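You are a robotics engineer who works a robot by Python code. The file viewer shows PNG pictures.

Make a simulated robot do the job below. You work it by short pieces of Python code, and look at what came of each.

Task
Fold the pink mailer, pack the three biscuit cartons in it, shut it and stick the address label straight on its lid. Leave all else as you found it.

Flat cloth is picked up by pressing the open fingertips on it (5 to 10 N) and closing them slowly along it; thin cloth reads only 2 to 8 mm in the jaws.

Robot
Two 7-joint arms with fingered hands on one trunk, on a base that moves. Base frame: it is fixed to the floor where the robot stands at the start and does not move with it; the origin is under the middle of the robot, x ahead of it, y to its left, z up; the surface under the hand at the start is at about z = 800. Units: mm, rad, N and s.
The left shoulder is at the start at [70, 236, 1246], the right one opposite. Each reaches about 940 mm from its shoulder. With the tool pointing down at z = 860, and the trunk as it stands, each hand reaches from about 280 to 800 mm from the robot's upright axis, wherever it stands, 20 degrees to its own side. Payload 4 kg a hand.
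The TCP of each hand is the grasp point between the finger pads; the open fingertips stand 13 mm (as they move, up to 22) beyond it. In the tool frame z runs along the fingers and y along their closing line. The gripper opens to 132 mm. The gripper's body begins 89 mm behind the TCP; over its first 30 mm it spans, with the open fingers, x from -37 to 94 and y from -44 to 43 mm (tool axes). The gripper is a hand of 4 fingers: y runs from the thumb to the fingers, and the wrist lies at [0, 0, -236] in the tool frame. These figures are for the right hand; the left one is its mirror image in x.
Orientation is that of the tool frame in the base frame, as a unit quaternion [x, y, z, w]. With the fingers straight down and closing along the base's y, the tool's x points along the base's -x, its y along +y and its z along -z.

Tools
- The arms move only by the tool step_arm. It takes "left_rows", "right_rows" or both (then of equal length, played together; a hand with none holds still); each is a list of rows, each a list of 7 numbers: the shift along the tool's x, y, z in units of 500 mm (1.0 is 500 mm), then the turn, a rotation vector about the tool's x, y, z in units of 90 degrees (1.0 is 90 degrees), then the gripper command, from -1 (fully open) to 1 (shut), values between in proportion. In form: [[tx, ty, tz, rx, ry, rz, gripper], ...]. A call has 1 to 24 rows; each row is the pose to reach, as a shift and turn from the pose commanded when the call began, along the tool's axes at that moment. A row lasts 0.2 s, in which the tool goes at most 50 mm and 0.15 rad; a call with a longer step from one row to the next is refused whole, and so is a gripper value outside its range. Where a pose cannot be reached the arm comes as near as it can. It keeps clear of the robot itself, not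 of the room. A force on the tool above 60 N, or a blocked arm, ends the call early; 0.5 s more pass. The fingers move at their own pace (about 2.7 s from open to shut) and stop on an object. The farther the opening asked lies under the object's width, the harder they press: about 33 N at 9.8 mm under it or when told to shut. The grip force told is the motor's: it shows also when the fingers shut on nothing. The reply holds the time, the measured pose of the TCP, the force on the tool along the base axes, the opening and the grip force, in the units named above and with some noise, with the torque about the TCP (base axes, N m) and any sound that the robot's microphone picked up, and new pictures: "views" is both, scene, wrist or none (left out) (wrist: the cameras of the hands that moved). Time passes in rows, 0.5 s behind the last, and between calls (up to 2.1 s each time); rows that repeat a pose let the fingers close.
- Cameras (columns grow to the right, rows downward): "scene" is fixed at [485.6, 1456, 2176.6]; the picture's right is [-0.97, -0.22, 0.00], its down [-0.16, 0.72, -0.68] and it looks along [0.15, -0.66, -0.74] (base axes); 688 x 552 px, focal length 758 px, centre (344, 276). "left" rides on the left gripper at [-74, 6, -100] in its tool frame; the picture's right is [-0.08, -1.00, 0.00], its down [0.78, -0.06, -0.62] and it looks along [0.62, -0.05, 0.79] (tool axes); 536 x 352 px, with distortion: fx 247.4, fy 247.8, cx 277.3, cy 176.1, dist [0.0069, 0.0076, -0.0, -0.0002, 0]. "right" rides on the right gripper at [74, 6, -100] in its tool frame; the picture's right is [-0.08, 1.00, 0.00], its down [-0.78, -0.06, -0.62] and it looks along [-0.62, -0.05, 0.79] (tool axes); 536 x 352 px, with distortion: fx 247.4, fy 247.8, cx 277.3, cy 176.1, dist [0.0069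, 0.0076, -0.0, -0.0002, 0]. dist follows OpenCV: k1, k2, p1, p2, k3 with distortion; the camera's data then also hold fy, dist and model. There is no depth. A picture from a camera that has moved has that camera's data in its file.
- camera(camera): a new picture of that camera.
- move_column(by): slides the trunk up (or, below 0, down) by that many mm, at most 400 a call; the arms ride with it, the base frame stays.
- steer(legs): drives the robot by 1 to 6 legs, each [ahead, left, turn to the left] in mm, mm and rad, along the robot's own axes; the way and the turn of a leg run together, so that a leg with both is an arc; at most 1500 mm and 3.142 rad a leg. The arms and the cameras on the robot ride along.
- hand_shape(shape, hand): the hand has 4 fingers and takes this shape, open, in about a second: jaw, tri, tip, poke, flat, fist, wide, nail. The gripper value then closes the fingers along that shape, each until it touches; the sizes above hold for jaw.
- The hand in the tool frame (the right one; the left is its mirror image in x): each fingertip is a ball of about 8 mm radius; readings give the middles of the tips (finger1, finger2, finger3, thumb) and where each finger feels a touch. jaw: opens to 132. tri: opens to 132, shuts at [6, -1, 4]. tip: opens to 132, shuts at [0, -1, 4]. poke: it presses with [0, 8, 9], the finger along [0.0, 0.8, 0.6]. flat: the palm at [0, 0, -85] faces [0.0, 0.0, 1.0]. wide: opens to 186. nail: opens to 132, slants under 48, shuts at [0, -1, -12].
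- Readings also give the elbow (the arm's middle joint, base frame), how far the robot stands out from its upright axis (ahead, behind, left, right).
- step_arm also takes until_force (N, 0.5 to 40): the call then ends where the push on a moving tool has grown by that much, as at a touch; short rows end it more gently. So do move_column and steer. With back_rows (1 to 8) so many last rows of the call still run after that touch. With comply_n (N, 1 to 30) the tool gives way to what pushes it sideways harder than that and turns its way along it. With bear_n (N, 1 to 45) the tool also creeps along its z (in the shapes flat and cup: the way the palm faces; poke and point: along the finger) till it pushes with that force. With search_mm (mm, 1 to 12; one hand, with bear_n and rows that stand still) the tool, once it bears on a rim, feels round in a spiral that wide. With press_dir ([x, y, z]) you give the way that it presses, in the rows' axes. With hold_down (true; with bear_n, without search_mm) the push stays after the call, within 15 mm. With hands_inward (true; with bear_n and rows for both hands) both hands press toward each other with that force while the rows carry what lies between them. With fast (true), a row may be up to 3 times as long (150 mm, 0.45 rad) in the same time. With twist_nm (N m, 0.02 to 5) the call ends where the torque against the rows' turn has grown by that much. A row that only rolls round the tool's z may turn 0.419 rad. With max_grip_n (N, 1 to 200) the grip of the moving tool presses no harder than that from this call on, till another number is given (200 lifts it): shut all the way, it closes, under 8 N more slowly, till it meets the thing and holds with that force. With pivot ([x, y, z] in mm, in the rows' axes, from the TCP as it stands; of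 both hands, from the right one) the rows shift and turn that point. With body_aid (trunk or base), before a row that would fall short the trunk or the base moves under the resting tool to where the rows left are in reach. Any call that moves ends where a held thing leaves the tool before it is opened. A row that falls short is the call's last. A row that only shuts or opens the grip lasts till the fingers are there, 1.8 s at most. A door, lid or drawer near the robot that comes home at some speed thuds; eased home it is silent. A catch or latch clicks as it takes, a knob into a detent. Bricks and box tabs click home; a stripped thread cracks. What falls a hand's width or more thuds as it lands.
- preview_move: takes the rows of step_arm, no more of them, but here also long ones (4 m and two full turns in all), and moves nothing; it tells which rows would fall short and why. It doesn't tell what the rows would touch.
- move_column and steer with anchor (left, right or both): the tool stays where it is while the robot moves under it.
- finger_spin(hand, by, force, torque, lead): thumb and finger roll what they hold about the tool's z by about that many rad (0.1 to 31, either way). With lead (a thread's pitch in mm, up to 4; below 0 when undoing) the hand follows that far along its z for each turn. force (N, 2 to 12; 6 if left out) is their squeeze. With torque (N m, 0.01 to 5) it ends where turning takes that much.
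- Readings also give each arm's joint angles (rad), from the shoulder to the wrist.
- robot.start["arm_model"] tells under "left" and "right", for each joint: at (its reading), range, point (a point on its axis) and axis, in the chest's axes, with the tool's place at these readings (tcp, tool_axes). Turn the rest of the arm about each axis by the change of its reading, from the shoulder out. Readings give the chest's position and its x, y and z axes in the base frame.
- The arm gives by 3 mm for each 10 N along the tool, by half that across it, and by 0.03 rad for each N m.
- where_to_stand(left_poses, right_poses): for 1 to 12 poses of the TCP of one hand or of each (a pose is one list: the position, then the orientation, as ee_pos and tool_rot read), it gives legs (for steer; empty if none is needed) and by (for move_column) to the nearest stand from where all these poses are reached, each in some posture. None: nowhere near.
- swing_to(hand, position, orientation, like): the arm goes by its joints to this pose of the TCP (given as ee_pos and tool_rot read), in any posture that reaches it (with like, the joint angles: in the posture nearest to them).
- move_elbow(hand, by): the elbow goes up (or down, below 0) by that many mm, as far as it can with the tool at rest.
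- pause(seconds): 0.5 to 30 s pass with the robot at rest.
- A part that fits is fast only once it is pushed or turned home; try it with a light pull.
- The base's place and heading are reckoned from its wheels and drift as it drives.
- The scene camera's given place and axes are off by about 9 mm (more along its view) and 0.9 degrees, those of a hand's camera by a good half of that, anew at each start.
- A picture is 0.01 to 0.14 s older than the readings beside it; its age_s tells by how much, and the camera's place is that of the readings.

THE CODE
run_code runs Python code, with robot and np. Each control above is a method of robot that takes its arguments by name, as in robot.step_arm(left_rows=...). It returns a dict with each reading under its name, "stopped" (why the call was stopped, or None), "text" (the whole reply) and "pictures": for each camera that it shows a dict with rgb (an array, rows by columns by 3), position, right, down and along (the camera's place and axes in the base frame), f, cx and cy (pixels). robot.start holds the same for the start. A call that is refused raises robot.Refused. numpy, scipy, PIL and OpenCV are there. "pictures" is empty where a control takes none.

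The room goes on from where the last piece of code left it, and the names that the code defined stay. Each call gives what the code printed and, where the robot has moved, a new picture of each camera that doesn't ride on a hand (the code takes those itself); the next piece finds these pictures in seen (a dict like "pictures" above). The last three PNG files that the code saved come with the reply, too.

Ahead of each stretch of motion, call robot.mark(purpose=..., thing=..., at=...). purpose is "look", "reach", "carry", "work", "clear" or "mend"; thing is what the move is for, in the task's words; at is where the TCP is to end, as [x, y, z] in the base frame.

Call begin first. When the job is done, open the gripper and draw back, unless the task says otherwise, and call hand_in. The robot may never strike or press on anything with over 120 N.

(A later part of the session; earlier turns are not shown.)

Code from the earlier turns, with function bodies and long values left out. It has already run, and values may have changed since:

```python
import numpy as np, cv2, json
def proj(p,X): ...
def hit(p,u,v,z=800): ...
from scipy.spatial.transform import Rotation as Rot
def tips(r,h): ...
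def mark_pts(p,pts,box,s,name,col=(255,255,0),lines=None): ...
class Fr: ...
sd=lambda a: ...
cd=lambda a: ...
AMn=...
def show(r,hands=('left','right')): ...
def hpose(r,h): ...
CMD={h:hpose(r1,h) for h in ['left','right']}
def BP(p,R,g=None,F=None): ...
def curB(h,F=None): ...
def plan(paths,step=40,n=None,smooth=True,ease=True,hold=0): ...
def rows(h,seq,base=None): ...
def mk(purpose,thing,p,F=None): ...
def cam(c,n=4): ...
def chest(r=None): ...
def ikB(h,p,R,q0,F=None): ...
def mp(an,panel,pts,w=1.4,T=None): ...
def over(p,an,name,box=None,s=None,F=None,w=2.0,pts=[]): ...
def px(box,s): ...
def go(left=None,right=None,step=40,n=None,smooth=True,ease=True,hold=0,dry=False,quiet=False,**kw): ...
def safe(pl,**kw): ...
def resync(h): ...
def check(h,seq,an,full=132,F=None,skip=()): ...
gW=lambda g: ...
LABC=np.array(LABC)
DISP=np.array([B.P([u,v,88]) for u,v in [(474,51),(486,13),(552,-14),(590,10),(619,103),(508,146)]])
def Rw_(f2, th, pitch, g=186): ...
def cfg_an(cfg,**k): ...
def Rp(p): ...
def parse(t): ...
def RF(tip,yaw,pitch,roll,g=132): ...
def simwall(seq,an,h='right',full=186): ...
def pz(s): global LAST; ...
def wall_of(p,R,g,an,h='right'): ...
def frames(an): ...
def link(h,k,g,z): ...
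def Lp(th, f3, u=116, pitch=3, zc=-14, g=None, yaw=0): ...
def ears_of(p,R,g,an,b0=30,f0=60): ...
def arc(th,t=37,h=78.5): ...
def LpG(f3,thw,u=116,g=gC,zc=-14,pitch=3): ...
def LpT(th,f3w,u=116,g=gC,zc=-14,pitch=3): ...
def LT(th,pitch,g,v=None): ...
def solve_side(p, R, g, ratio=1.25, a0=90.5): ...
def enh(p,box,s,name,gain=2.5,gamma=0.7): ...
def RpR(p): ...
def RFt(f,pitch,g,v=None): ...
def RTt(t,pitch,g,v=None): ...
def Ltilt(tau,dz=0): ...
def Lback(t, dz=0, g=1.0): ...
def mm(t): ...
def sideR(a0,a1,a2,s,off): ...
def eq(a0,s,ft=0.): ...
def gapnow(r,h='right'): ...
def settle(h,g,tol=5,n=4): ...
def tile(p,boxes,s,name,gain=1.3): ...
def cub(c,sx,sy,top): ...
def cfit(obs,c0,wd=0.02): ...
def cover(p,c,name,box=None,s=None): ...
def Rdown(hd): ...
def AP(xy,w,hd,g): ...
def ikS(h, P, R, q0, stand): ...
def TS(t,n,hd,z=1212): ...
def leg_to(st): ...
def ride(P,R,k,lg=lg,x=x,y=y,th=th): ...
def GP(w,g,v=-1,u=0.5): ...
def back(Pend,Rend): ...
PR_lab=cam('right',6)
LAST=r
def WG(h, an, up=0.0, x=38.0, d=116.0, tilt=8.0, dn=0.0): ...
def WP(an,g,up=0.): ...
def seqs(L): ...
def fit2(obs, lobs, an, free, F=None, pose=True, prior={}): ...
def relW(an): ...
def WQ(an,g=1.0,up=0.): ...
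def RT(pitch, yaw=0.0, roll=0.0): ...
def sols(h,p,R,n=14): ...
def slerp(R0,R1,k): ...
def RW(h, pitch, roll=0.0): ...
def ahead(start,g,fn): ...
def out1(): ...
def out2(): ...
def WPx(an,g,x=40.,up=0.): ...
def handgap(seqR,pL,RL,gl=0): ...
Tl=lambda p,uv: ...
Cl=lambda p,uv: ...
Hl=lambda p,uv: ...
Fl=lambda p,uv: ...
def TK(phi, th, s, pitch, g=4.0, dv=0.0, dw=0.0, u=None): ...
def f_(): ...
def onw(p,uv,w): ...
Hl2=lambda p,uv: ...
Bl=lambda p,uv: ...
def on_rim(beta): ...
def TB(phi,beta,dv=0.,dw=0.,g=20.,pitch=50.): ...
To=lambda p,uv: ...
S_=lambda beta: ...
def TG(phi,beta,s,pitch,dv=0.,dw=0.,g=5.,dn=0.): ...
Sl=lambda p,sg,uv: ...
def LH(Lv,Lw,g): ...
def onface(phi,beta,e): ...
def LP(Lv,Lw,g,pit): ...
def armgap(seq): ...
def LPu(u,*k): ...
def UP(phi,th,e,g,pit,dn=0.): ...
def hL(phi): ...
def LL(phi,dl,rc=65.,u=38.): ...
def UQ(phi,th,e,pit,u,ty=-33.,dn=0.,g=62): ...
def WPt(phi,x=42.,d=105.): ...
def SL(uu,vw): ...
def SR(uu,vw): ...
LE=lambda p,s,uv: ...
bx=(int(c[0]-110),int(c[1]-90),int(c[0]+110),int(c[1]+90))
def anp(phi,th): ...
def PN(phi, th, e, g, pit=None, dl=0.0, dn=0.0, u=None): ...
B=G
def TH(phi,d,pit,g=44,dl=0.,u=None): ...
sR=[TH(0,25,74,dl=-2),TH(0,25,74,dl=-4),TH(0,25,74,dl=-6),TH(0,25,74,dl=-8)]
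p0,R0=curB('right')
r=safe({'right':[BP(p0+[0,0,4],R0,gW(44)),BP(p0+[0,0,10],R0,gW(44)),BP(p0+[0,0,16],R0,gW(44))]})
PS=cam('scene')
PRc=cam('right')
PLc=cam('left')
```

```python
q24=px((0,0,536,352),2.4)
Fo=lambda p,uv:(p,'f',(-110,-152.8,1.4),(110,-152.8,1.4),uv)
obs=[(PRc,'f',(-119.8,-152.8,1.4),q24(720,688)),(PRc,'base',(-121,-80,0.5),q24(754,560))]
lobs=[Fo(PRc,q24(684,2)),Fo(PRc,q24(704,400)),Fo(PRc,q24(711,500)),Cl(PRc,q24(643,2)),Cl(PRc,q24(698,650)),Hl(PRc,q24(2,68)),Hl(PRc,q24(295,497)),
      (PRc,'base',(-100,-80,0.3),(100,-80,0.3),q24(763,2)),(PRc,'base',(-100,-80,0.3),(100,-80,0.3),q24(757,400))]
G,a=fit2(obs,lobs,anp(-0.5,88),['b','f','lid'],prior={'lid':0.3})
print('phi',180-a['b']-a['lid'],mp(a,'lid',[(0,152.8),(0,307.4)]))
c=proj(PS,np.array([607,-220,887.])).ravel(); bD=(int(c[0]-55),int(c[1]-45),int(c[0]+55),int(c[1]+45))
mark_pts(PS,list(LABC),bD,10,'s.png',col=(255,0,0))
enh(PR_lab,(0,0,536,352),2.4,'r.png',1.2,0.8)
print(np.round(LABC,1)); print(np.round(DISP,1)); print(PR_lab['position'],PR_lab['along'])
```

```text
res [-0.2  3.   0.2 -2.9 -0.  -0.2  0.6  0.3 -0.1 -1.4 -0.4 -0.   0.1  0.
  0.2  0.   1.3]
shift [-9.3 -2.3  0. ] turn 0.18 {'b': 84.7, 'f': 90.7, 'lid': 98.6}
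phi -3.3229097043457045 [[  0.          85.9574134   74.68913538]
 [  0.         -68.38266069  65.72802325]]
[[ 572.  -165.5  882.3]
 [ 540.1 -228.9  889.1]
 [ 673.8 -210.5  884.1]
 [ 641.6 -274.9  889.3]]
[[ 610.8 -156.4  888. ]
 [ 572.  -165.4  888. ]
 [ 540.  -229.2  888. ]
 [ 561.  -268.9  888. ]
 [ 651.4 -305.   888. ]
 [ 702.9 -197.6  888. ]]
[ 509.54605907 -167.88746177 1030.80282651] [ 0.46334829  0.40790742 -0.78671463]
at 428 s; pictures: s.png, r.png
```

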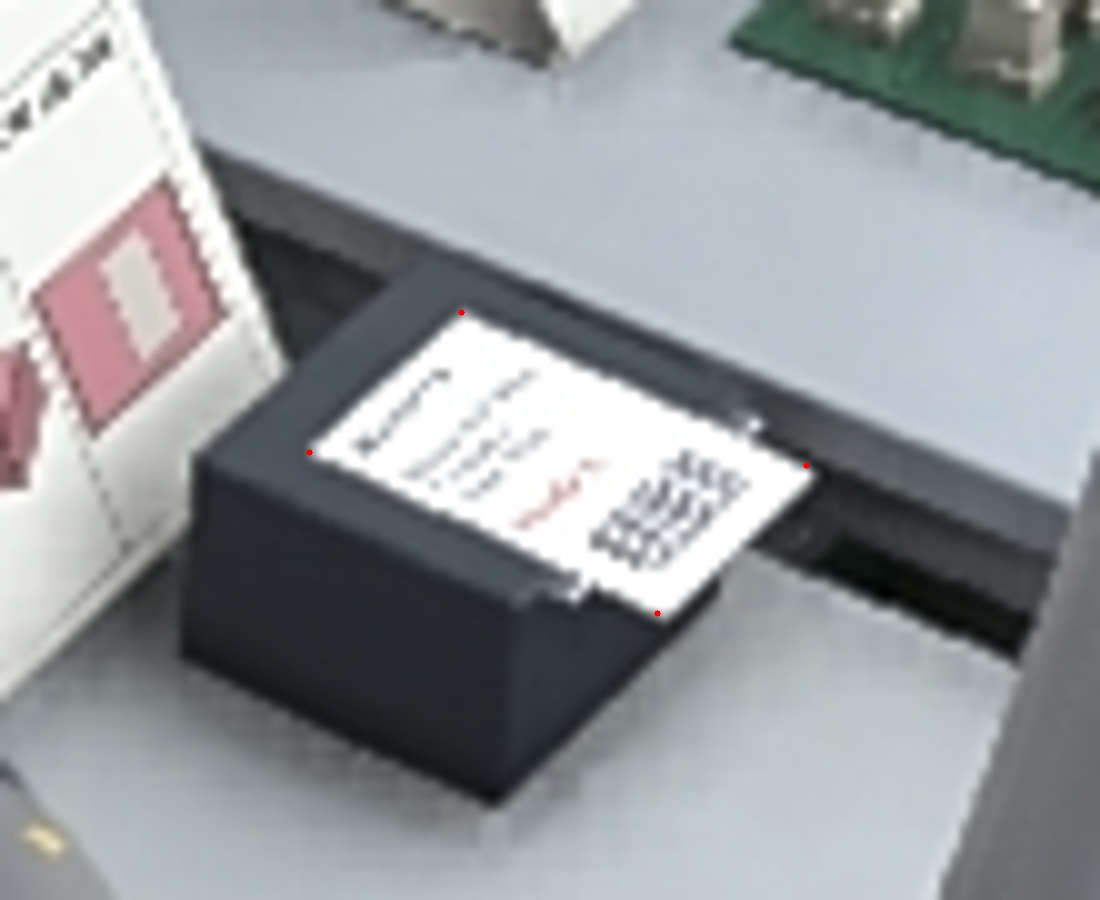

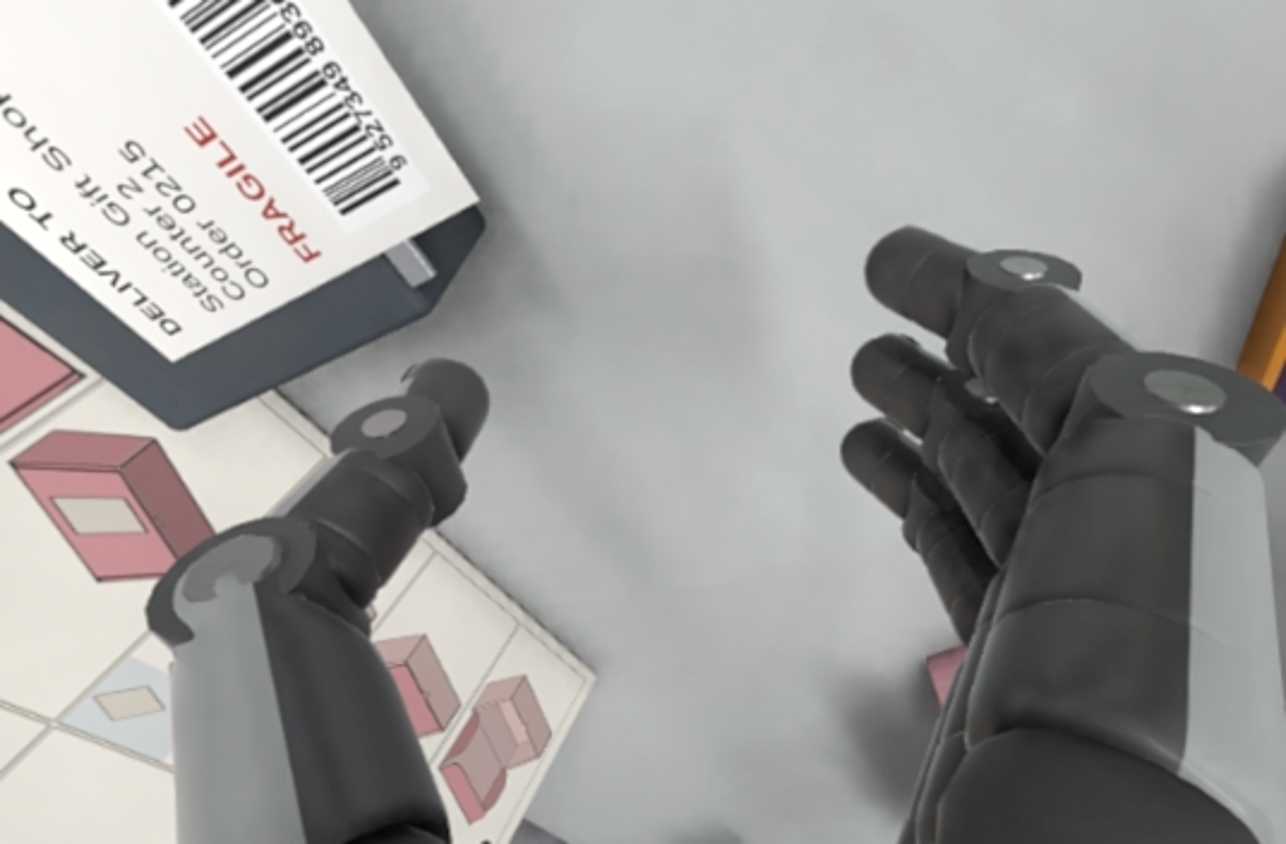

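```python
print(np.degrees(B.ang),B.c,B.R.round(3))
LF=Fr([556,-197,800],np.radians(-24.2-90))
print(B.inv(LF.c))
def pv(h,seq):
    t=robot.preview_move(**{h+'_rows':rows(h,seq)})['text']; print(t.split('\n')[0][:600]); return t
pick=BP([0,7,87],RW('right',4,90),gW(24),LF)
pre=BP([0,-70,130],RW('right',15,90),gW(24),LF)
p0,R0=curB('right')
s1=plan({'right':[BP(p0+[30,0,45],R0,gW(40)),pre,BP([0,-30,90],RW('right',4,90),gW(24),LF),pick]},n=20)['right']
pv('right',s1)
q=np.array(LAST['right_joint angles'])
for p,R,g in s1: q,e,er,pts_=ikB('right',B.inv(p),B.R.T@R,q)
print(q.round(2),e,B.P(pts_).round(0) if pts_.ndim==1 else np.array([B.P(x) for x in pts_]).round(0))
lay=BP([20,-45,110],RW('right',20,90),gW(0))
s2=plan({'right':[BP(p0+[0,0,45],R0,gW(40)),lay]},n=10)['right']; pv('right',s2)
q=np.array(LAST['right_joint angles'])
for p,R,g in s2: q,e,er,pts_=ikB('right',B.inv(p),B.R.T@R,q)
print(q.round(2),e,pts_.round(0))
print([j['range'] for j in robot.start['arm_model']['right']['joints']] if 'joints' in robot.start['arm_model']['right'] else robot.start['arm_model']['right'])
```

```text
-14.233073300704252 [613.6964862 364.9914949 800.       ] [[-0.246  0.969  0.   ]
 [-0.969 -0.246  0.   ]
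 [ 0.     0.     1.   ]]
[558.92603107  82.24972127   0.        ]
right hand would fall short: row 12, 13, 14, 15, 16, 17, 18, 19, 20 (row 12: joint 3, 5 at its end (1 is at the shoulder); short by 12.0 mm and 0.07 rad; another posture of the arm reaches the last pose; with body_aid the robot looks for a place from which the rows are in reach)
[ 1.13  0.27 -1.16  0.3  -1.21 -1.87 -0.01] 0.07891503570917925 [[ 133.  312. 1211.]
 [ 112.  242. 1211.]
 [ 190.  189. 1168.]
 [ 394.   88. 1076.]
 [ 637.  -14.  976.]
 [ 650.   12.  903.]
 [ 627.  -38.  900.]]
right hand would fall short: row 7, 8, 9, 10 (row 7: the arm would meet the robot's body; short by 3.0 mm and 0.052 rad; another posture of the arm reaches the last pose; with body_aid the robot looks for a place from which the rows are in reach)
[ 2.02 -0.38 -2.36  2.19 -1.45 -0.85  1.14] 38.40742126123536 [[ 169. -453.  411.]
 [ 242. -457.  411.]
 [ 208. -368.  453.]
 [ 106. -157.  527.]
 [  -8. -249.  286.]
 [  42. -214.  237.]
 [  39. -166.  210.]]
{'at': [1.94569, 0.43075, -1.81776, 1.64323, -1.46102, 0.33004, 1.18909], 'range': [[-1.15192, 2.96706], [-0.40143, 2.56563], [-2.56563, 2.56563], [0.03491, 2.51327], [-1.46608, 1.46608], [-2.00713, 2.00713], [-3.00197, 3.00197]], 'point': [[65.8, -163.1, 0.4], [65.8, -236.4, 0.3], [153.8, -279.9, 35.3], [373.8, -353.9, 114.3], [514.6, -110.3, 96.3], [538.6, -119.7, 22.2], [538.9, -119.7, -32.8]], 'axis': [[0.0, -1.0, -0.0007], [0.3692, 0.0007, -0.9293], [0.8444, -0.4178, 0.3352], [-0.2631, 0.2215, 0.939], [0.876, -0.3529, 0.3287], [0.373, 0.9278, 0.0022], [0.0055, 0.0002, -1.0]], 'slides': [False, False, False, False, False, False, False], 'tcp': [539.9, -119.7, -214.1], 'tool_axes': [[-1.0, 0.0005, -0.0055], [0.0005, 1.0, 0.0002], [0.0055, 0.0002, -1.0]]}
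at 428 s; pictures: scene
```

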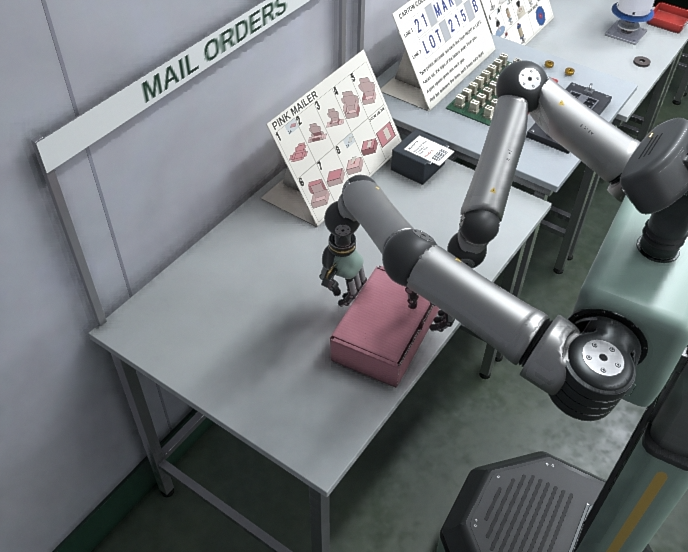

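```python
LF=Fr([556,-197,800],np.radians(-24.2))
pick=BP([0,7,87],RW('right',4,90),gW(24),LF)
pre=BP([0,-70,130],RW('right',15,90),gW(24),LF)
s1=plan({'right':[BP(p0+[30,0,45],R0,gW(40)),pre,BP([0,-30,90],RW('right',4,90),gW(24),LF),pick]},n=20)['right']
pv('right',s1)
q=np.array(LAST['right_joint angles'])
for p,R,g in s1: q,e,er,pts_=ikB('right',B.inv(p),B.R.T@R,q)
print(q.round(2),e,np.array([B.P(x) for x in pts_]).round(0))
```

```text
every row is in reach
[ 0.3   1.29 -1.09  1.62  0.77 -0.26 -1.87] 0.0013394620156200764 [[ 133.  312. 1211.]
 [ 112.  242. 1211.]
 [  91.  144. 1183.]
 [  66.  -84. 1097.]
 [ 270.  -90.  903.]
 [ 347. -103.  903.]
 [ 397. -126.  900.]]
at 428 s; pictures: scene
```

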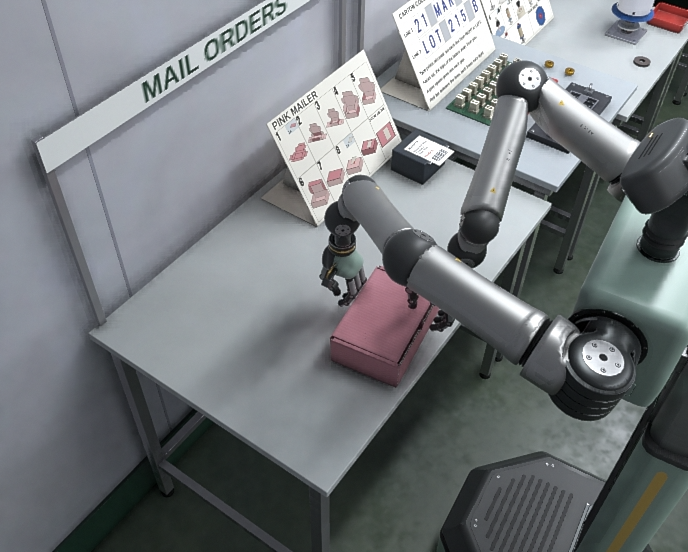

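```python
def layp(al,u=20.,vfar=62.,Lp=100.,dz=0.,back=0.):
    # pinch point Lp from the far end of a stiff label sloping at al
    R=RW('right',al,90); P=np.array([u,vfar-Lp*cd(al)-back,76.5+Lp*sd(al)+dz]); return BP(P-R@np.array([0,0,5.]),R,gW(0))
for al in (20,25,30,35,40):
    sq=[s1[3],s1[8],s1[12],s1[15],pick,BP([0,-40,130],RW('right',10,90),gW(0),LF)]
    mid=plan({'right':[sq[-1]]},n=1)
    sq+=ahead({'right':sq[-1]},gW(0),lambda:plan({'right':[layp(al,dz=30)]},n=8,ease=False)['right'])+[layp(al),layp(al,back=35)]
    print(al,B.inv(layp(al)[0]).round(0),end=' '); pv('right',sq)
def pq(p): return [float(x) for x in p[0]]+[float(x) for x in Rot.from_matrix(p[1]).as_quat()]
print(robot.where_to_stand(right_poses=[pq(pick),pq(layp(20)),pq(layp(20,back=35))])['text'][:500])
```

```text
20 [ 20. -37. 112.] right hand would fall short: row 11, 12, 13, 14, 15, 16 (row 11: joint 5, 7 at its end (1 is at the shoulder); short by 22.0 mm and 0.0 rad; another posture of the arm reaches the last pose; with body_aid the robot looks for a place from which the rows are in reach)
25 [ 20. -33. 121.] right hand would fall short: row 11, 12, 13, 14, 15, 16 (row 11: joint 5, 7 at its end (1 is at the shoulder); short by 24.0 mm and 0.017 rad; another posture of the arm reaches the last pose; with body_aid the robot looks for a place from which the rows are in reach)
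30 [ 20. -29. 129.] right hand would fall short: row 11, 12, 13, 14, 15, 16 (row 11: joint 5, 7 at its end (1 is at the shoulder); short by 24.0 mm and 0.017 rad; another posture of the arm reaches the last pose; with body_aid the robot looks for a place from which the rows are in reach)
35 [ 20. -24. 137.] right hand would fall short: row 11, 12, 13, 14, 15, 16 (row 11: joint 5, 7 at its end (1 is at the shoulder); short by 23.0 mm and 0.017 rad; another posture of the arm reaches the last pose; with body_aid the robot looks for a place from which the rows are in reach)
40 [ 20. -18. 144.] every row is in reach
legs: []
by: 0.0
at 428 s; pictures: scene
```

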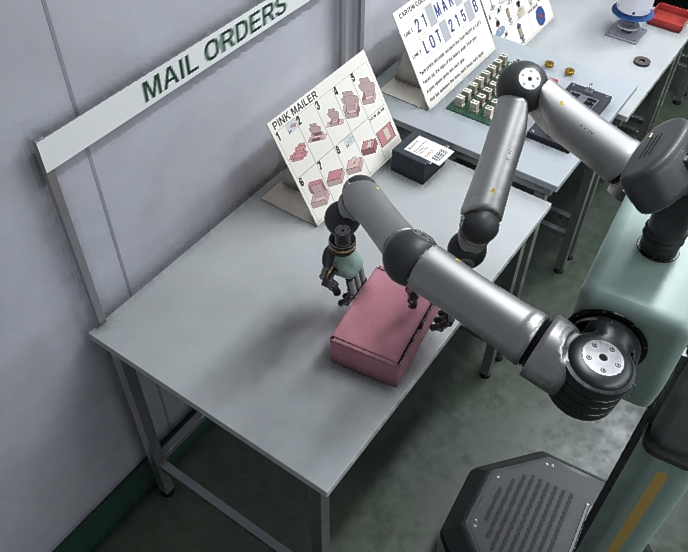

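```python
rng=np.random.default_rng(1)
lo,hi=AMn['right']['rg'].T
cp,Ch=chest(); st0=(cp[0],cp[1],np.degrees(-0.293),cp[2])
def stand(du,dv,dh=0,dz=0): p=cp+B.R@np.array([du,dv,0]); return (p[0],p[1],st0[2]+dh,cp[2]+dz)
def sols(h,P,R,st,n=14):
    lo,hi=AMn[h]['rg'].T; out=[]
    for i in range(n):
        q,e,er,pts=ikS(h,P,R,lo+(hi-lo)*rng.random(7),st)
        if e<1 and er<.01:
            for k in range(3): q,e,er,pts=ikS(h,P,R,q,st)
            m=np.min(np.minimum(q-lo,hi-q))
            if not any(np.abs(q-o[0]).max()<.35 for o in out): out.append((q,m,B.inv(pts[3])))
    return sorted(out,key=lambda o:-o[1])[:3]
for roll in (90,-90):
  print('ROLL',roll)
  for nm,st in [('here',st0),('back120',stand(0,-120)),('back120 down150',stand(0,-120,0,-150)),('left120back100',stand(-120,-100))]:
    P=layp(22)[0]; R=B.R@RW('right',22,roll)
    for o in sols('right',P,R,st): print(nm,'lay ',o[0].round(2),round(o[1],2),o[2].round(0))
    for o in sols('right',pick[0],LF.R@RW('right',4,roll),st): print(nm,'pick',o[0].round(2),round(o[1],2),o[2].round(0))
```

```text
ROLL 90
here lay  [-0.25 -0.15 -0.94  2.2   1.09 -0.49  2.42] 0.25 [ 161. -519.   78.]
here lay  [ 1.05  0.38 -1.69  2.23 -0.64 -1.88 -0.87] 0.13 [ 356. -173.  243.]
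here pick [ 0.13  1.25 -0.86  1.63  0.72 -0.23 -1.92] 0.75 [ 566. -433.  284.]
here pick [ 1.52  0.1   2.32  1.61  0.85 -1.58 -0.01] 0.25 [ 315. -118.  372.]
here pick [ 0.44 -0.14  1.3   1.57 -1.08 -0.49  2.92] 0.08 [ 232. -298.  101.]
back120 lay  [ 1.32  0.39 -1.87  1.97 -0.21 -1.52 -1.1 ] 0.49 [ 359. -261.  321.]
back120 lay  [ 1.28  0.36 -1.74  1.94 -0.7  -1.52 -0.73] 0.48 [ 349. -260.  310.]
back120 lay  [ 0.1  -0.14 -0.8   1.91  1.01 -0.7   2.66] 0.26 [ 174. -516.   75.]
back120 pick [ 0.39  0.94 -0.72  1.28  0.38 -0.11 -2.05] 0.95 [ 514. -481.  215.]
back120 pick [ 0.67  1.04 -1.24  1.26  0.56 -0.21 -1.81] 0.91 [ 533. -456.  261.]
back120 pick [ 0.84 -0.13  1.56  1.19 -0.87 -0.67  2.33] 0.27 [ 239. -315.  181.]
back120 down150 lay  [ 0.98  0.38 -1.16  2.13 -0.22 -1.67 -1.75] 0.33 [ 356. -297.   87.]
back120 down150 lay  [ 2.26 -0.13 -2.2   2.07 -1.28 -0.71  0.65] 0.18 [ 186. -300.  466.]
back120 down150 pick [ 0.97  1.29 -1.32  1.59  0.31 -0.38 -1.72] 0.93 [ 572. -483.  197.]
back120 down150 pick [ 0.64  1.24 -0.87  1.59  0.23 -0.36 -1.83] 0.92 [ 567. -493.  164.]
back120 down150 pick [ 0.37  1.09 -0.43  1.59  0.09 -0.34 -2.02] 0.92 [ 548. -502.  112.]
left120back100 lay  [ 1.68  0.5  -2.21  2.17 -0.75 -1.41 -0.29] 0.35 [ 282. -247.  427.]
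left120back100 lay  [-0.09 -0.   -0.49  2.17  0.65 -0.81  2.77] 0.24 [ 105. -560.   63.]
left120back100 lay  [ 0.63  0.62 -1.43  2.13  1.24 -1.08 -2.94] 0.06 [ 307. -383.  171.]
left120back100 pick [ 0.58  1.04 -0.99  0.95  0.43  0.13 -1.75] 0.92 [ 413. -446.  254.]
left120back100 pick [ 0.95  0.2   1.8   0.83 -0.82 -0.84  2.07] 0.6 [ 234. -292.  213.]
left120back100 pick [ 1.23  0.21  2.19  0.96 -0.41 -1.14  1.36] 0.37 [ 234. -251.  285.]
ROLL -90
here lay  [-0.23 -0.14 -0.95  2.2   1.12 -0.49 -0.72] 0.26 [ 166. -513.   76.]
here lay  [ 1.16  0.37 -1.82  2.23 -0.45 -1.86  2.21] 0.15 [ 354. -158.  271.]
here pick [-0.18  1.06 -0.31  1.66  0.47 -0.13  1.03] 0.86 [ 540. -472.  229.]
here pick [-0.12  0.38  0.45  1.67 -0.31 -0.09  0.42] 0.78 [ 382. -473.   92.]
here pick [ 0.37  1.3  -1.18  1.62  0.79 -0.27  1.29] 0.67 [ 571. -416.  302.]
back120 lay  [ 1.33  0.39 -1.91  1.97 -0.05 -1.52  1.91] 0.49 [ 360. -260.  323.]
back120 lay  [ 1.35  0.37 -2.01  1.96  0.34 -1.52  1.63] 0.49 [ 355. -258.  326.]
back120 lay  [ 0.19 -0.06 -0.89  1.9   1.1  -0.76 -0.41] 0.35 [ 202. -491.   76.]
back120 pick [ 0.4   0.94 -0.72  1.28  0.38 -0.11  1.09] 1.09 [ 515. -481.  215.]
back120 pick [ 0.65  1.04 -1.2   1.26  0.55 -0.2   1.32] 0.92 [ 532. -458.  258.]
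back120 pick [ 0.24  0.42  0.25  1.3  -0.24 -0.07  0.34] 0.82 [ 394. -478.  113.]
back120 down150 lay  [ 1.15  0.42 -1.42  2.13  0.31 -1.68  1.12] 0.33 [ 369. -279.  131.]
back120 down150 lay  [ 2.28 -0.14 -2.21  2.07 -1.26 -0.7  -2.49] 0.21 [ 181. -304.  470.]
back120 down150 pick [ 0.93  1.29 -1.26  1.59  0.3  -0.38  1.41] 0.93 [ 572. -485.  194.]
back120 down150 pick [ 0.45  1.16 -0.58  1.59  0.14 -0.34  1.2 ] 0.92 [ 557. -499.  132.]
back120 down150 pick [ 0.32  0.47  0.34  1.58 -0.4  -0.42  0.47] 0.87 [ 414. -459.  -19.]
left120back100 lay  [ 0.06  0.25 -0.71  2.16  0.85 -0.88 -0.2 ] 0.35 [ 190. -515.   72.]
left120back100 lay  [ 1.72  0.54 -2.38  2.19 -0.01 -1.41  2.23] 0.18 [ 297. -256.  434.]
left120back100 lay  [ 1.65  0.39 -2.16  2.13 -1.28 -1.39 -2.9 ] 0.1 [ 245. -230.  422.]
left120back100 pick [ 0.33  0.86 -0.26  0.99  0.03  0.21  0.9 ] 0.96 [ 384. -462.  201.]
left120back100 pick [ 0.34  0.64  0.23  0.97 -0.35  0.16  0.44] 0.93 [ 341. -445.  163.]
left120back100 pick [ 0.68  1.06 -1.22  0.94  0.52  0.09  1.5 ] 0.9 [ 417. -437.  267.]
at 428 s; pictures: none, as the robot has not moved
```

```python
def marg(h,P,R,q0,st):
    lo,hi=AMn[h]['rg'].T; q=np.array(q0,float)
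    for k in range(4): q,e,er,pts=ikS(h,P,R,q,st)
    return q,round(float(np.min(np.minimum(q-lo,hi-q))),2) if e<1 and er<.01 else -1,B.inv(pts[3]).round(0)
qlay=[1.3,0.39,-1.87,1.97,-0.2,-1.5,-1.1]; qpk=[0.67,1.04,-1.24,1.26,0.56,-0.21,-1.81]; ql=LAST['left_joint angles']
for du,dv,dh,dz in [(0,-80,0,0),(0,-100,0,0),(0,-120,0,0),(50,-100,0,0),(-50,-90,0,0),(0,-100,-8,0),(0,-100,8,0),(0,-100,0,-50),(0,-100,0,50)]:
    st=stand(du,dv,dh,dz); o=[]
    for p in (layp(20),layp(20,back=35)): o.append(marg('right',p[0],p[1],qlay,st)[1])
    o.append(marg('right',pick[0],pick[1],qpk,st)[1])
    for pit in (90,82):
        p=BP([20,62,88],RW('left',pit,90)); m=marg('left',p[0],p[1],ql,st); o.append((m[1],round(m[0][3],2)))
    print(du,dv,dh,dz,o)
```

```text
0 -80 0 0 [0.34, 0.24, 0.85, (0.25, np.float64(0.82)), (0.32, np.float64(1.06))]
0 -100 0 0 [0.4, 0.3, 0.88, (0.13, np.float64(0.68)), (0.3, np.float64(0.91))]
0 -120 0 0 [0.47, 0.36, 0.91, (-1, np.float64(0.47)), (0.26, np.float64(0.74))]
50 -100 0 0 [0.37, 0.27, 0.83, (0.29, np.float64(0.8)), (0.32, np.float64(1.06))]
-50 -90 0 0 [0.42, 0.31, 0.9, (0.02, np.float64(0.57)), (0.19, np.float64(0.79))]
0 -100 -8 0 [0.5, 0.4, 0.96, (0.3, np.float64(0.95)), (0.32, np.float64(1.17))]
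0 -100 8 0 [0.31, 0.21, 0.76, (-1, np.float64(0.67)), (0.03, np.float64(0.64))]
0 -100 0 -50 [0.37, 0.27, 0.95, (0.11, np.float64(0.73)), (0.31, np.float64(0.96))]
0 -100 0 50 [0.44, 0.32, 0.82, (0.1, np.float64(0.6)), (0.3, np.float64(0.83))]
at 428 s; pictures: none, as the robot has not moved
```

```python
for du,dv,dh,dz in [(0,-60,-15,0),(0,-80,-15,0),(0,-100,-15,0),(0,-40,-22,0),(0,-80,-22,0),(0,-100,-22,0),(-30,-90,-15,0)]:
    st=stand(du,dv,dh,dz); o=[]
    for p in (layp(20),layp(20,back=35)): m=marg('right',p[0],p[1],qlay,st); o.append(m[1])
    o.append(m[0].round(2)); o.append(marg('right',pick[0],pick[1],qpk,st)[1])
    for pit in (90,82):
        p=BP([20,62,88],RW('left',pit,90)); m=marg('left',p[0],p[1],ql,st); o.append((m[1],float(round(m[0][3],2))))
    print(du,dv,dh,dz,o)
print(B.inv(cp), B.inv(np.r_[LAST['robot x, y, heading'][:2],800]))
```

```text
0 -60 -15 0 [0.47, 0.36, array([ 1.27,  0.09, -1.86,  2.  , -0.68, -1.64, -0.72]), 0.98, (0.31, 1.38), (0.32, 1.53)]
0 -80 -15 0 [0.46, 0.43, array([ 1.31,  0.07, -1.88,  1.96, -0.64, -1.58, -0.71]), 1.0, (0.31, 1.28), (0.32, 1.44)]
0 -100 -15 0 [0.46, 0.46, array([ 1.36,  0.06, -1.91,  1.91, -0.57, -1.52, -0.74]), 1.01, (0.3, 1.16), (0.31, 1.34)]
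0 -40 -22 0 [0.35, 0.37, array([ 1.3 , -0.03, -1.91,  1.99, -0.66, -1.61, -0.71]), 1.01, (0.29, 1.61), (0.29, 1.74)]
0 -80 -22 0 [0.36, 0.35, array([ 1.39, -0.05, -1.97,  1.89, -0.46, -1.49, -0.82]), 0.99, (0.29, 1.43), (0.29, 1.58)]
0 -100 -22 0 [0.37, 0.35, array([ 1.4 , -0.05, -2.  ,  1.85, -0.28, -1.44, -0.97]), 0.9, (0.28, 1.33), (0.29, 1.49)]
-30 -90 -15 0 [0.51, 0.48, array([ 1.4 ,  0.12, -1.94,  1.98, -0.66, -1.52, -0.63]), 1.03, (0.3, 1.14), (0.32, 1.32)]
[   3.32555751 -511.78892543  410.9       ] [   1.28243031 -517.15601321    0.        ]
at 428 s; pictures: none, as the robot has not moved
```

```python
AN=anp(-0.6,88)
pl0,Rl0=curB('left'); p0,R0=curB('right')
RL84=RW('left',84,90)
wait=BP([0,100,165],RL84,gW(5))
pl=plan({'left':[BP(pl0+[0,14,20],Rl0,gW(5)),BP([16,138,115],Rl0,gW(5)),wait],'right':[BP(p0+[4,-3,22],R0,gW(44)),BP([85,-85,150],RW('right',60,90),gW(34))]},n=5)
print(check('left',pl['left'],AN,186)[:2],check('right',pl['right'],AN,186)[:2])
mk('clear','pink mailer',[85,-85,150])
r=safe(pl)
stN=stand(0,-80,-13)
x_,y_,th_=r['robot x, y, heading']; d_=B.R[:2,:2]@np.array([0,-80.])
lg=leg_to((x_+d_[0],y_+d_[1],np.degrees(th_)-13)); print(lg)
robot.mark(purpose='reach',thing='address label',at=[float(round(a)) for a in pick[0]])
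r=robot.steer(legs=[lg],anchor='left'); LAST=r; show(r); print(r['robot x, y, heading'])
for h in ('left','right'):
    resync(h); p,R=hpose(r,h); print(h,B.inv(CMD[h][0]).round(1),B.inv(p).round(1))
PS=cam('scene'); PLc=cam('left'); over(PLc,AN,'l.png')
```

```text
[(0, 11.4, 'b', 'f1mid'), (1, 30.2, 'lid', 'f1dip')] [(0, 24.0, 'f', 'f1tip'), (1, 38.2, 'f', 'f1tip')]
t 429.8 stopped: None
  left B [  1.3  99.6 165.5] F [ 1.  -0.   0.1] gap 4.7 gf 0.0 q [ 1.95  0.12 -2.    1.33 -1.26  0.35 -0.32]
  right B [ 84.8 -85.  149.5] F [-0.4 -0.3  0.5] gap 34.2 gf 0.0 q [ 2.21  0.18 -2.07  2.43 -1.14 -0.29  0.55]
   left joints allow a turn about the tool's z of: [2.967, -3.316] | right joints allow a turn about the tool's z of: [2.443, -3.491] | stops so far: 1, the hardest at 64 N
   err left [ 1.3 -0.4  0.5] [-0.2  0.3 -0.2]
   err right [-0.2  0.  -0.5] [-0.4  0.   0. ]
[-79.1728252071011, -12.617081654910198, -0.22689280275926288]
t 432.4 stopped: None
  left B [ -1.7 100.9 165.7] F [-0.4 -0.4  0.8] gap 4.7 gf 0.1 q [ 1.94  0.34 -2.09  1.22 -1.28  0.36 -0.44]
  right B [ 177.2 -192.1  150.1] F [-0.1  0.2  0.5] gap 34.2 gf 0.0 q [ 2.21  0.18 -2.07  2.43 -1.14 -0.29  0.55]
   stops so far: 1, the hardest at 64 N
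[36.8, 510.7, -0.517]
left [ -1.8 101.8 165.5] [ -1.7 100.9 165.7]
right [ 178.7 -192.5  149.8] [ 177.2 -192.1  150.1]
at 432 s; pictures: scene, l.png
```

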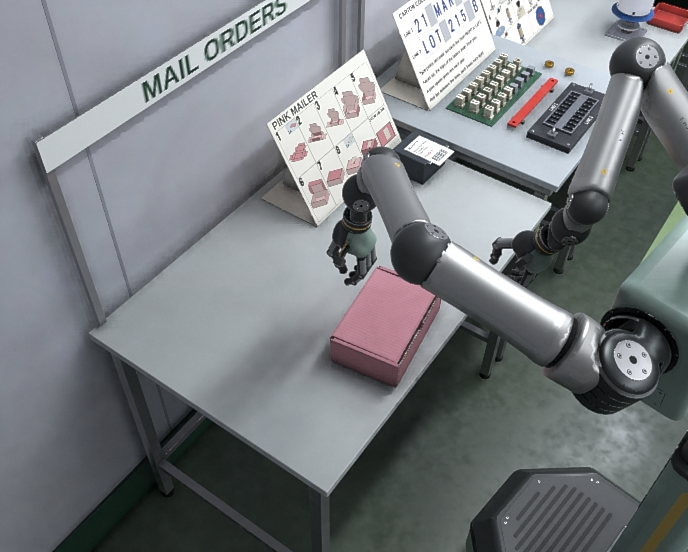

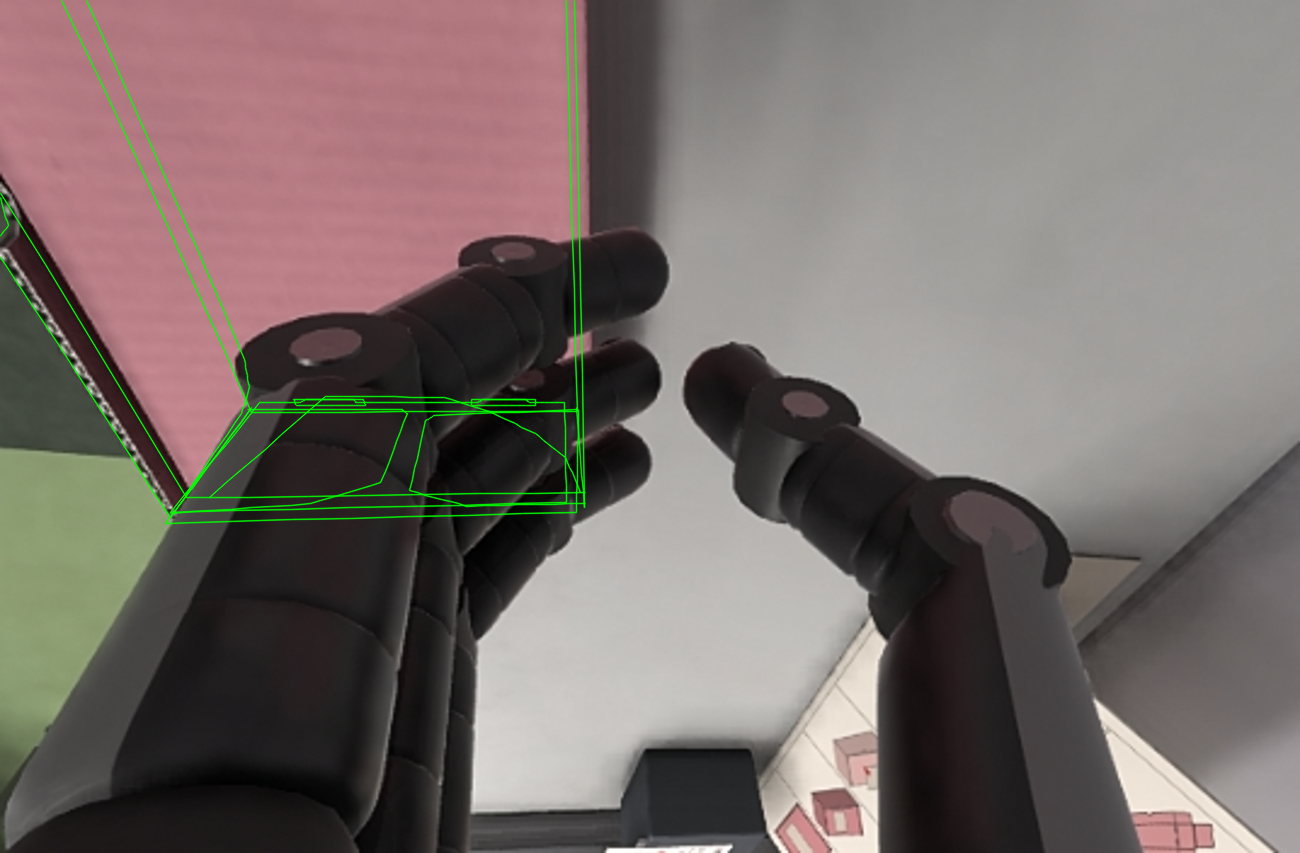

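```python
pre=BP([-25,-65,165],RW('right',33,90),gW(26),LF)
print(LF.inv(CMD['right'][0]).round(0))
s1=plan({'right':[pre]},n=9)['right']
sq=[s1[2],s1[5],s1[8],BP([0,-35,88],RW('right',3,90),gW(26),LF),pick,BP([0,-30,110],RW('right',10,90),gW(0),LF)]
sq+=ahead({'right':sq[-1]},gW(0),lambda:plan({'right':[layp(20,dz=30)]},n=12,ease=False)['right'])+[layp(20),layp(20,back=35)]
t=robot.preview_move(right_rows=rows('right',sq))['text']; print(t)
```

```text
[-327. -336.  150.]
every row is in reach
right fingertips at the last pose, as now bent (base frame): [[530.0, 342.0, 887.0], [536.0, 364.0, 887.0], [541.0, 387.0, 887.0], [552.0, 360.0, 936.0]]
at 432 s; pictures: scene
```

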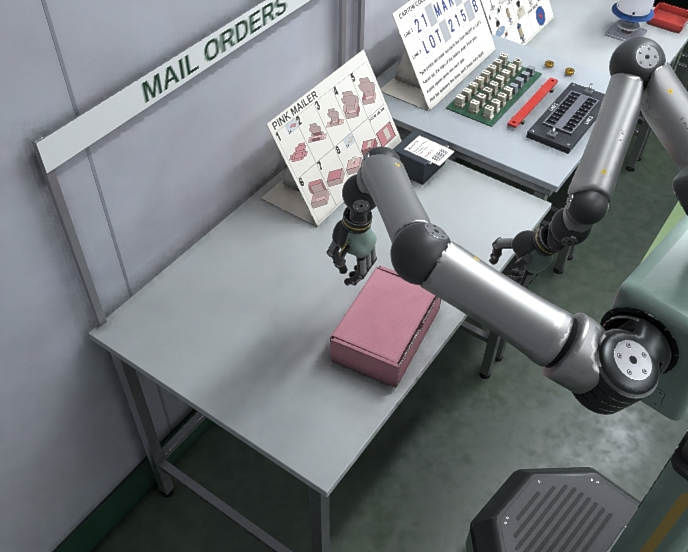

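```python
robot.mark(purpose='reach',thing='address label',at=[float(round(a)) for a in pick[0]])
r=go(right=[pre],n=11)
PS=cam('scene'); PR1=cam('right')
mark_pts(PR1,list(LABC),(0,0,536,352),2.4,'r.png',col=(255,0,0))
```

```text
t 435.1 stopped: None
  left B [ -1.2 100.7 166.6] F [0.2 0.  0.5] gap 4.7 gf 0.0 q [ 1.95  0.34 -2.09  1.22 -1.28  0.36 -0.44]
  right B [523.5  22.4 165.7] F [ 0.  -0.2 -0.1] gap 26.4 gf 0.1 q [ 1.82  1.08 -2.12  1.78 -0.33 -0.45 -1.2 ]
   right joints allow a turn about the tool's z of: [4.538, -1.92] | stops so far: 1, the hardest at 64 N
   err right [ 0.4 -0.2  0.7] [-0.2 -0.1  0.2]
at 435 s; pictures: scene, r.png
```

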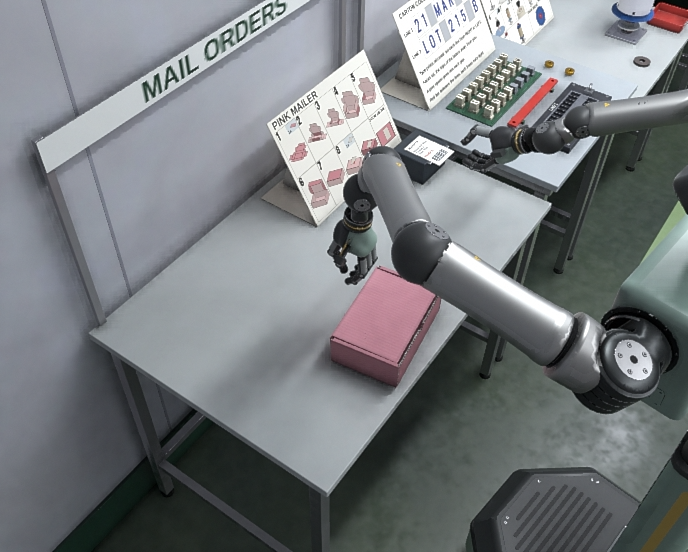

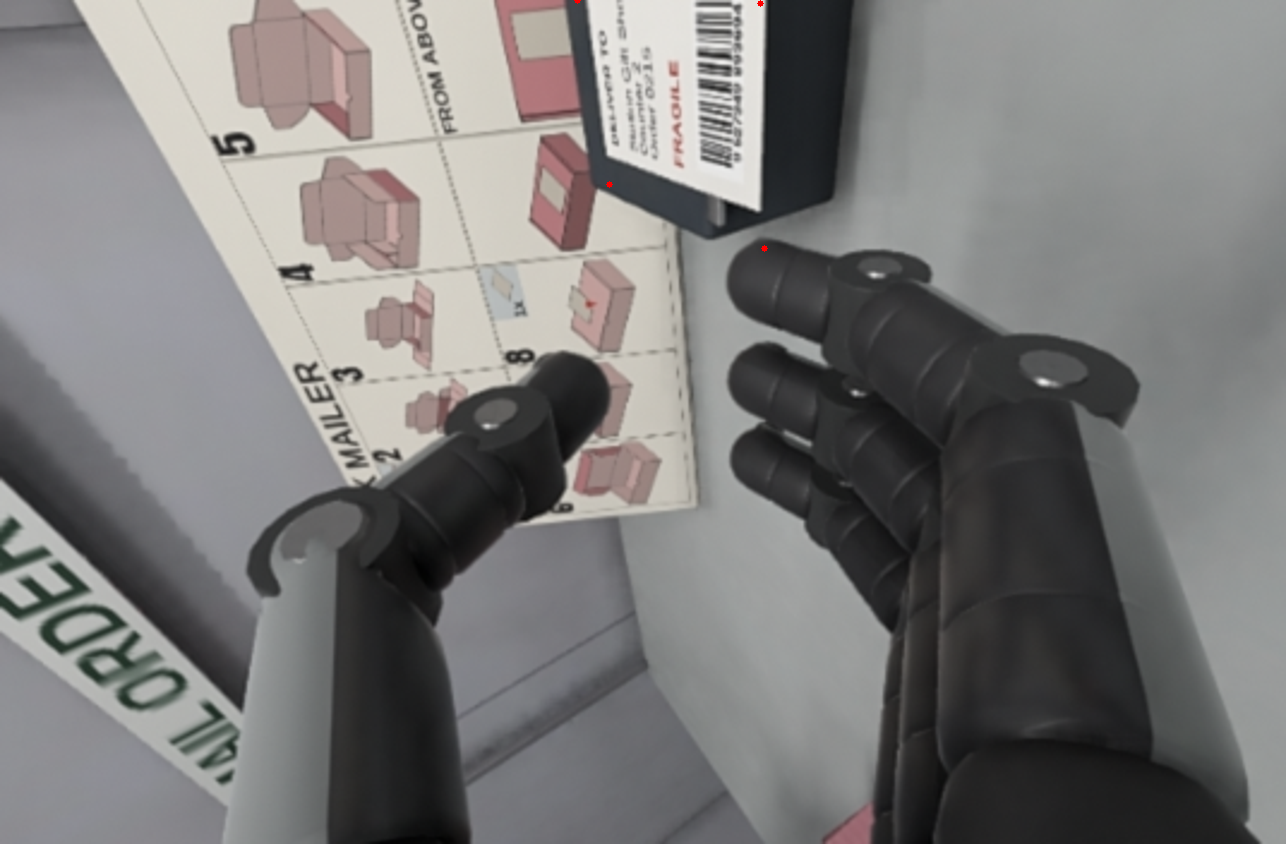

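```python
bZ=(220,0,370,110); enh(PR1,bZ,8,'r.png',1.0,0.6)
for z in (883,886,889):
    print(z,[LF.inv(hit(PR1,*q24(*uv),z=z)).round(1)[:2].tolist() for uv in [(760,211),(607,157),(767,2),(587,2),(718,226)]])
print('foot',[LF.inv(hit(PR1,*q24(*uv),z=800)).round(1)[:2].tolist() for uv in [(833,198),(853,2)]])
```

```text
883 [[-22.8, 3.6], [-24.1, 113.3], [35.2, 3.0], [34.8, 113.7], [-34.2, 27.7]]
886 [[-21.2, 0.2], [-22.5, 107.4], [35.5, -0.5], [35.1, 107.7], [-32.4, 23.7]]
889 [[-19.6, -3.3], [-20.9, 101.5], [35.7, -3.9], [35.4, 101.8], [-30.6, 19.6]]
foot [[-47.6, 48.0], [27.6, 48.0]]
at 435 s; pictures: r.png
```

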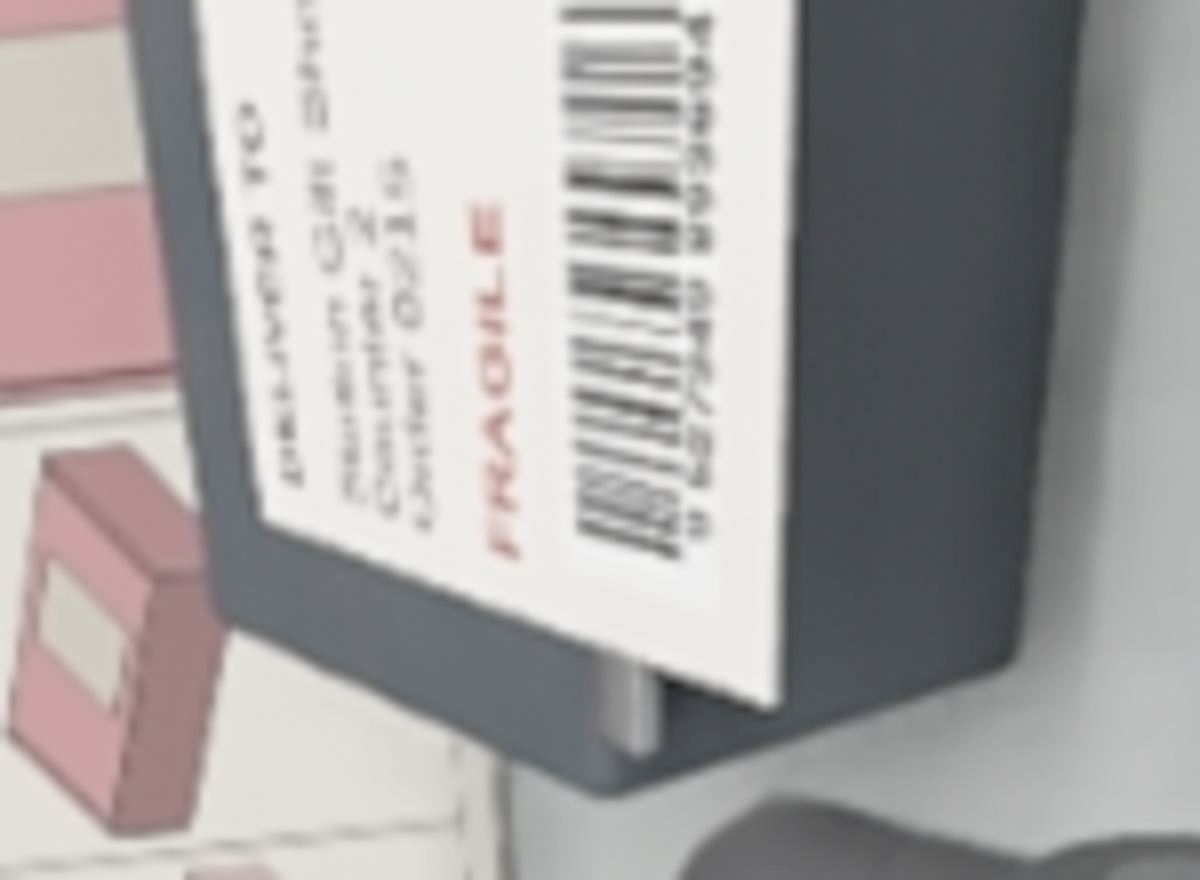

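```python
r=go(right=[BP([12,-42,96],RW('right',6,90),gW(26),LF)],n=5)
PR2=cam('right'); PS=cam('scene')
enh(PR2,(0,0,536,352),2.4,'r2.png',1.2,0.7)
bZ2=(220,20,370,200); enh(PR2,bZ2,6,'r.png',1.0,0.6)
```

```text
t 437.2 stopped: None
  left B [ -0.9 100.8 166.3] F [ 0.3  0.3 -1.4] gap 4.7 gf 0.0 q [ 1.94  0.34 -2.09  1.22 -1.28  0.36 -0.44]
  right B [562.5  39.8  96.1] F [ 0.6 -0.2 -0.6] gap 26.4 gf 0.1 q [ 1.29  0.96 -2.15  1.44  0.73 -0.4  -1.59]
   right joints allow a turn about the tool's z of: [6.283, -1.571] | stops so far: 1, the hardest at 64 N
   err right [-1.   1.   0.1] [0.  0.  0.3]
at 437 s; pictures: scene, r2.png, r.png
```

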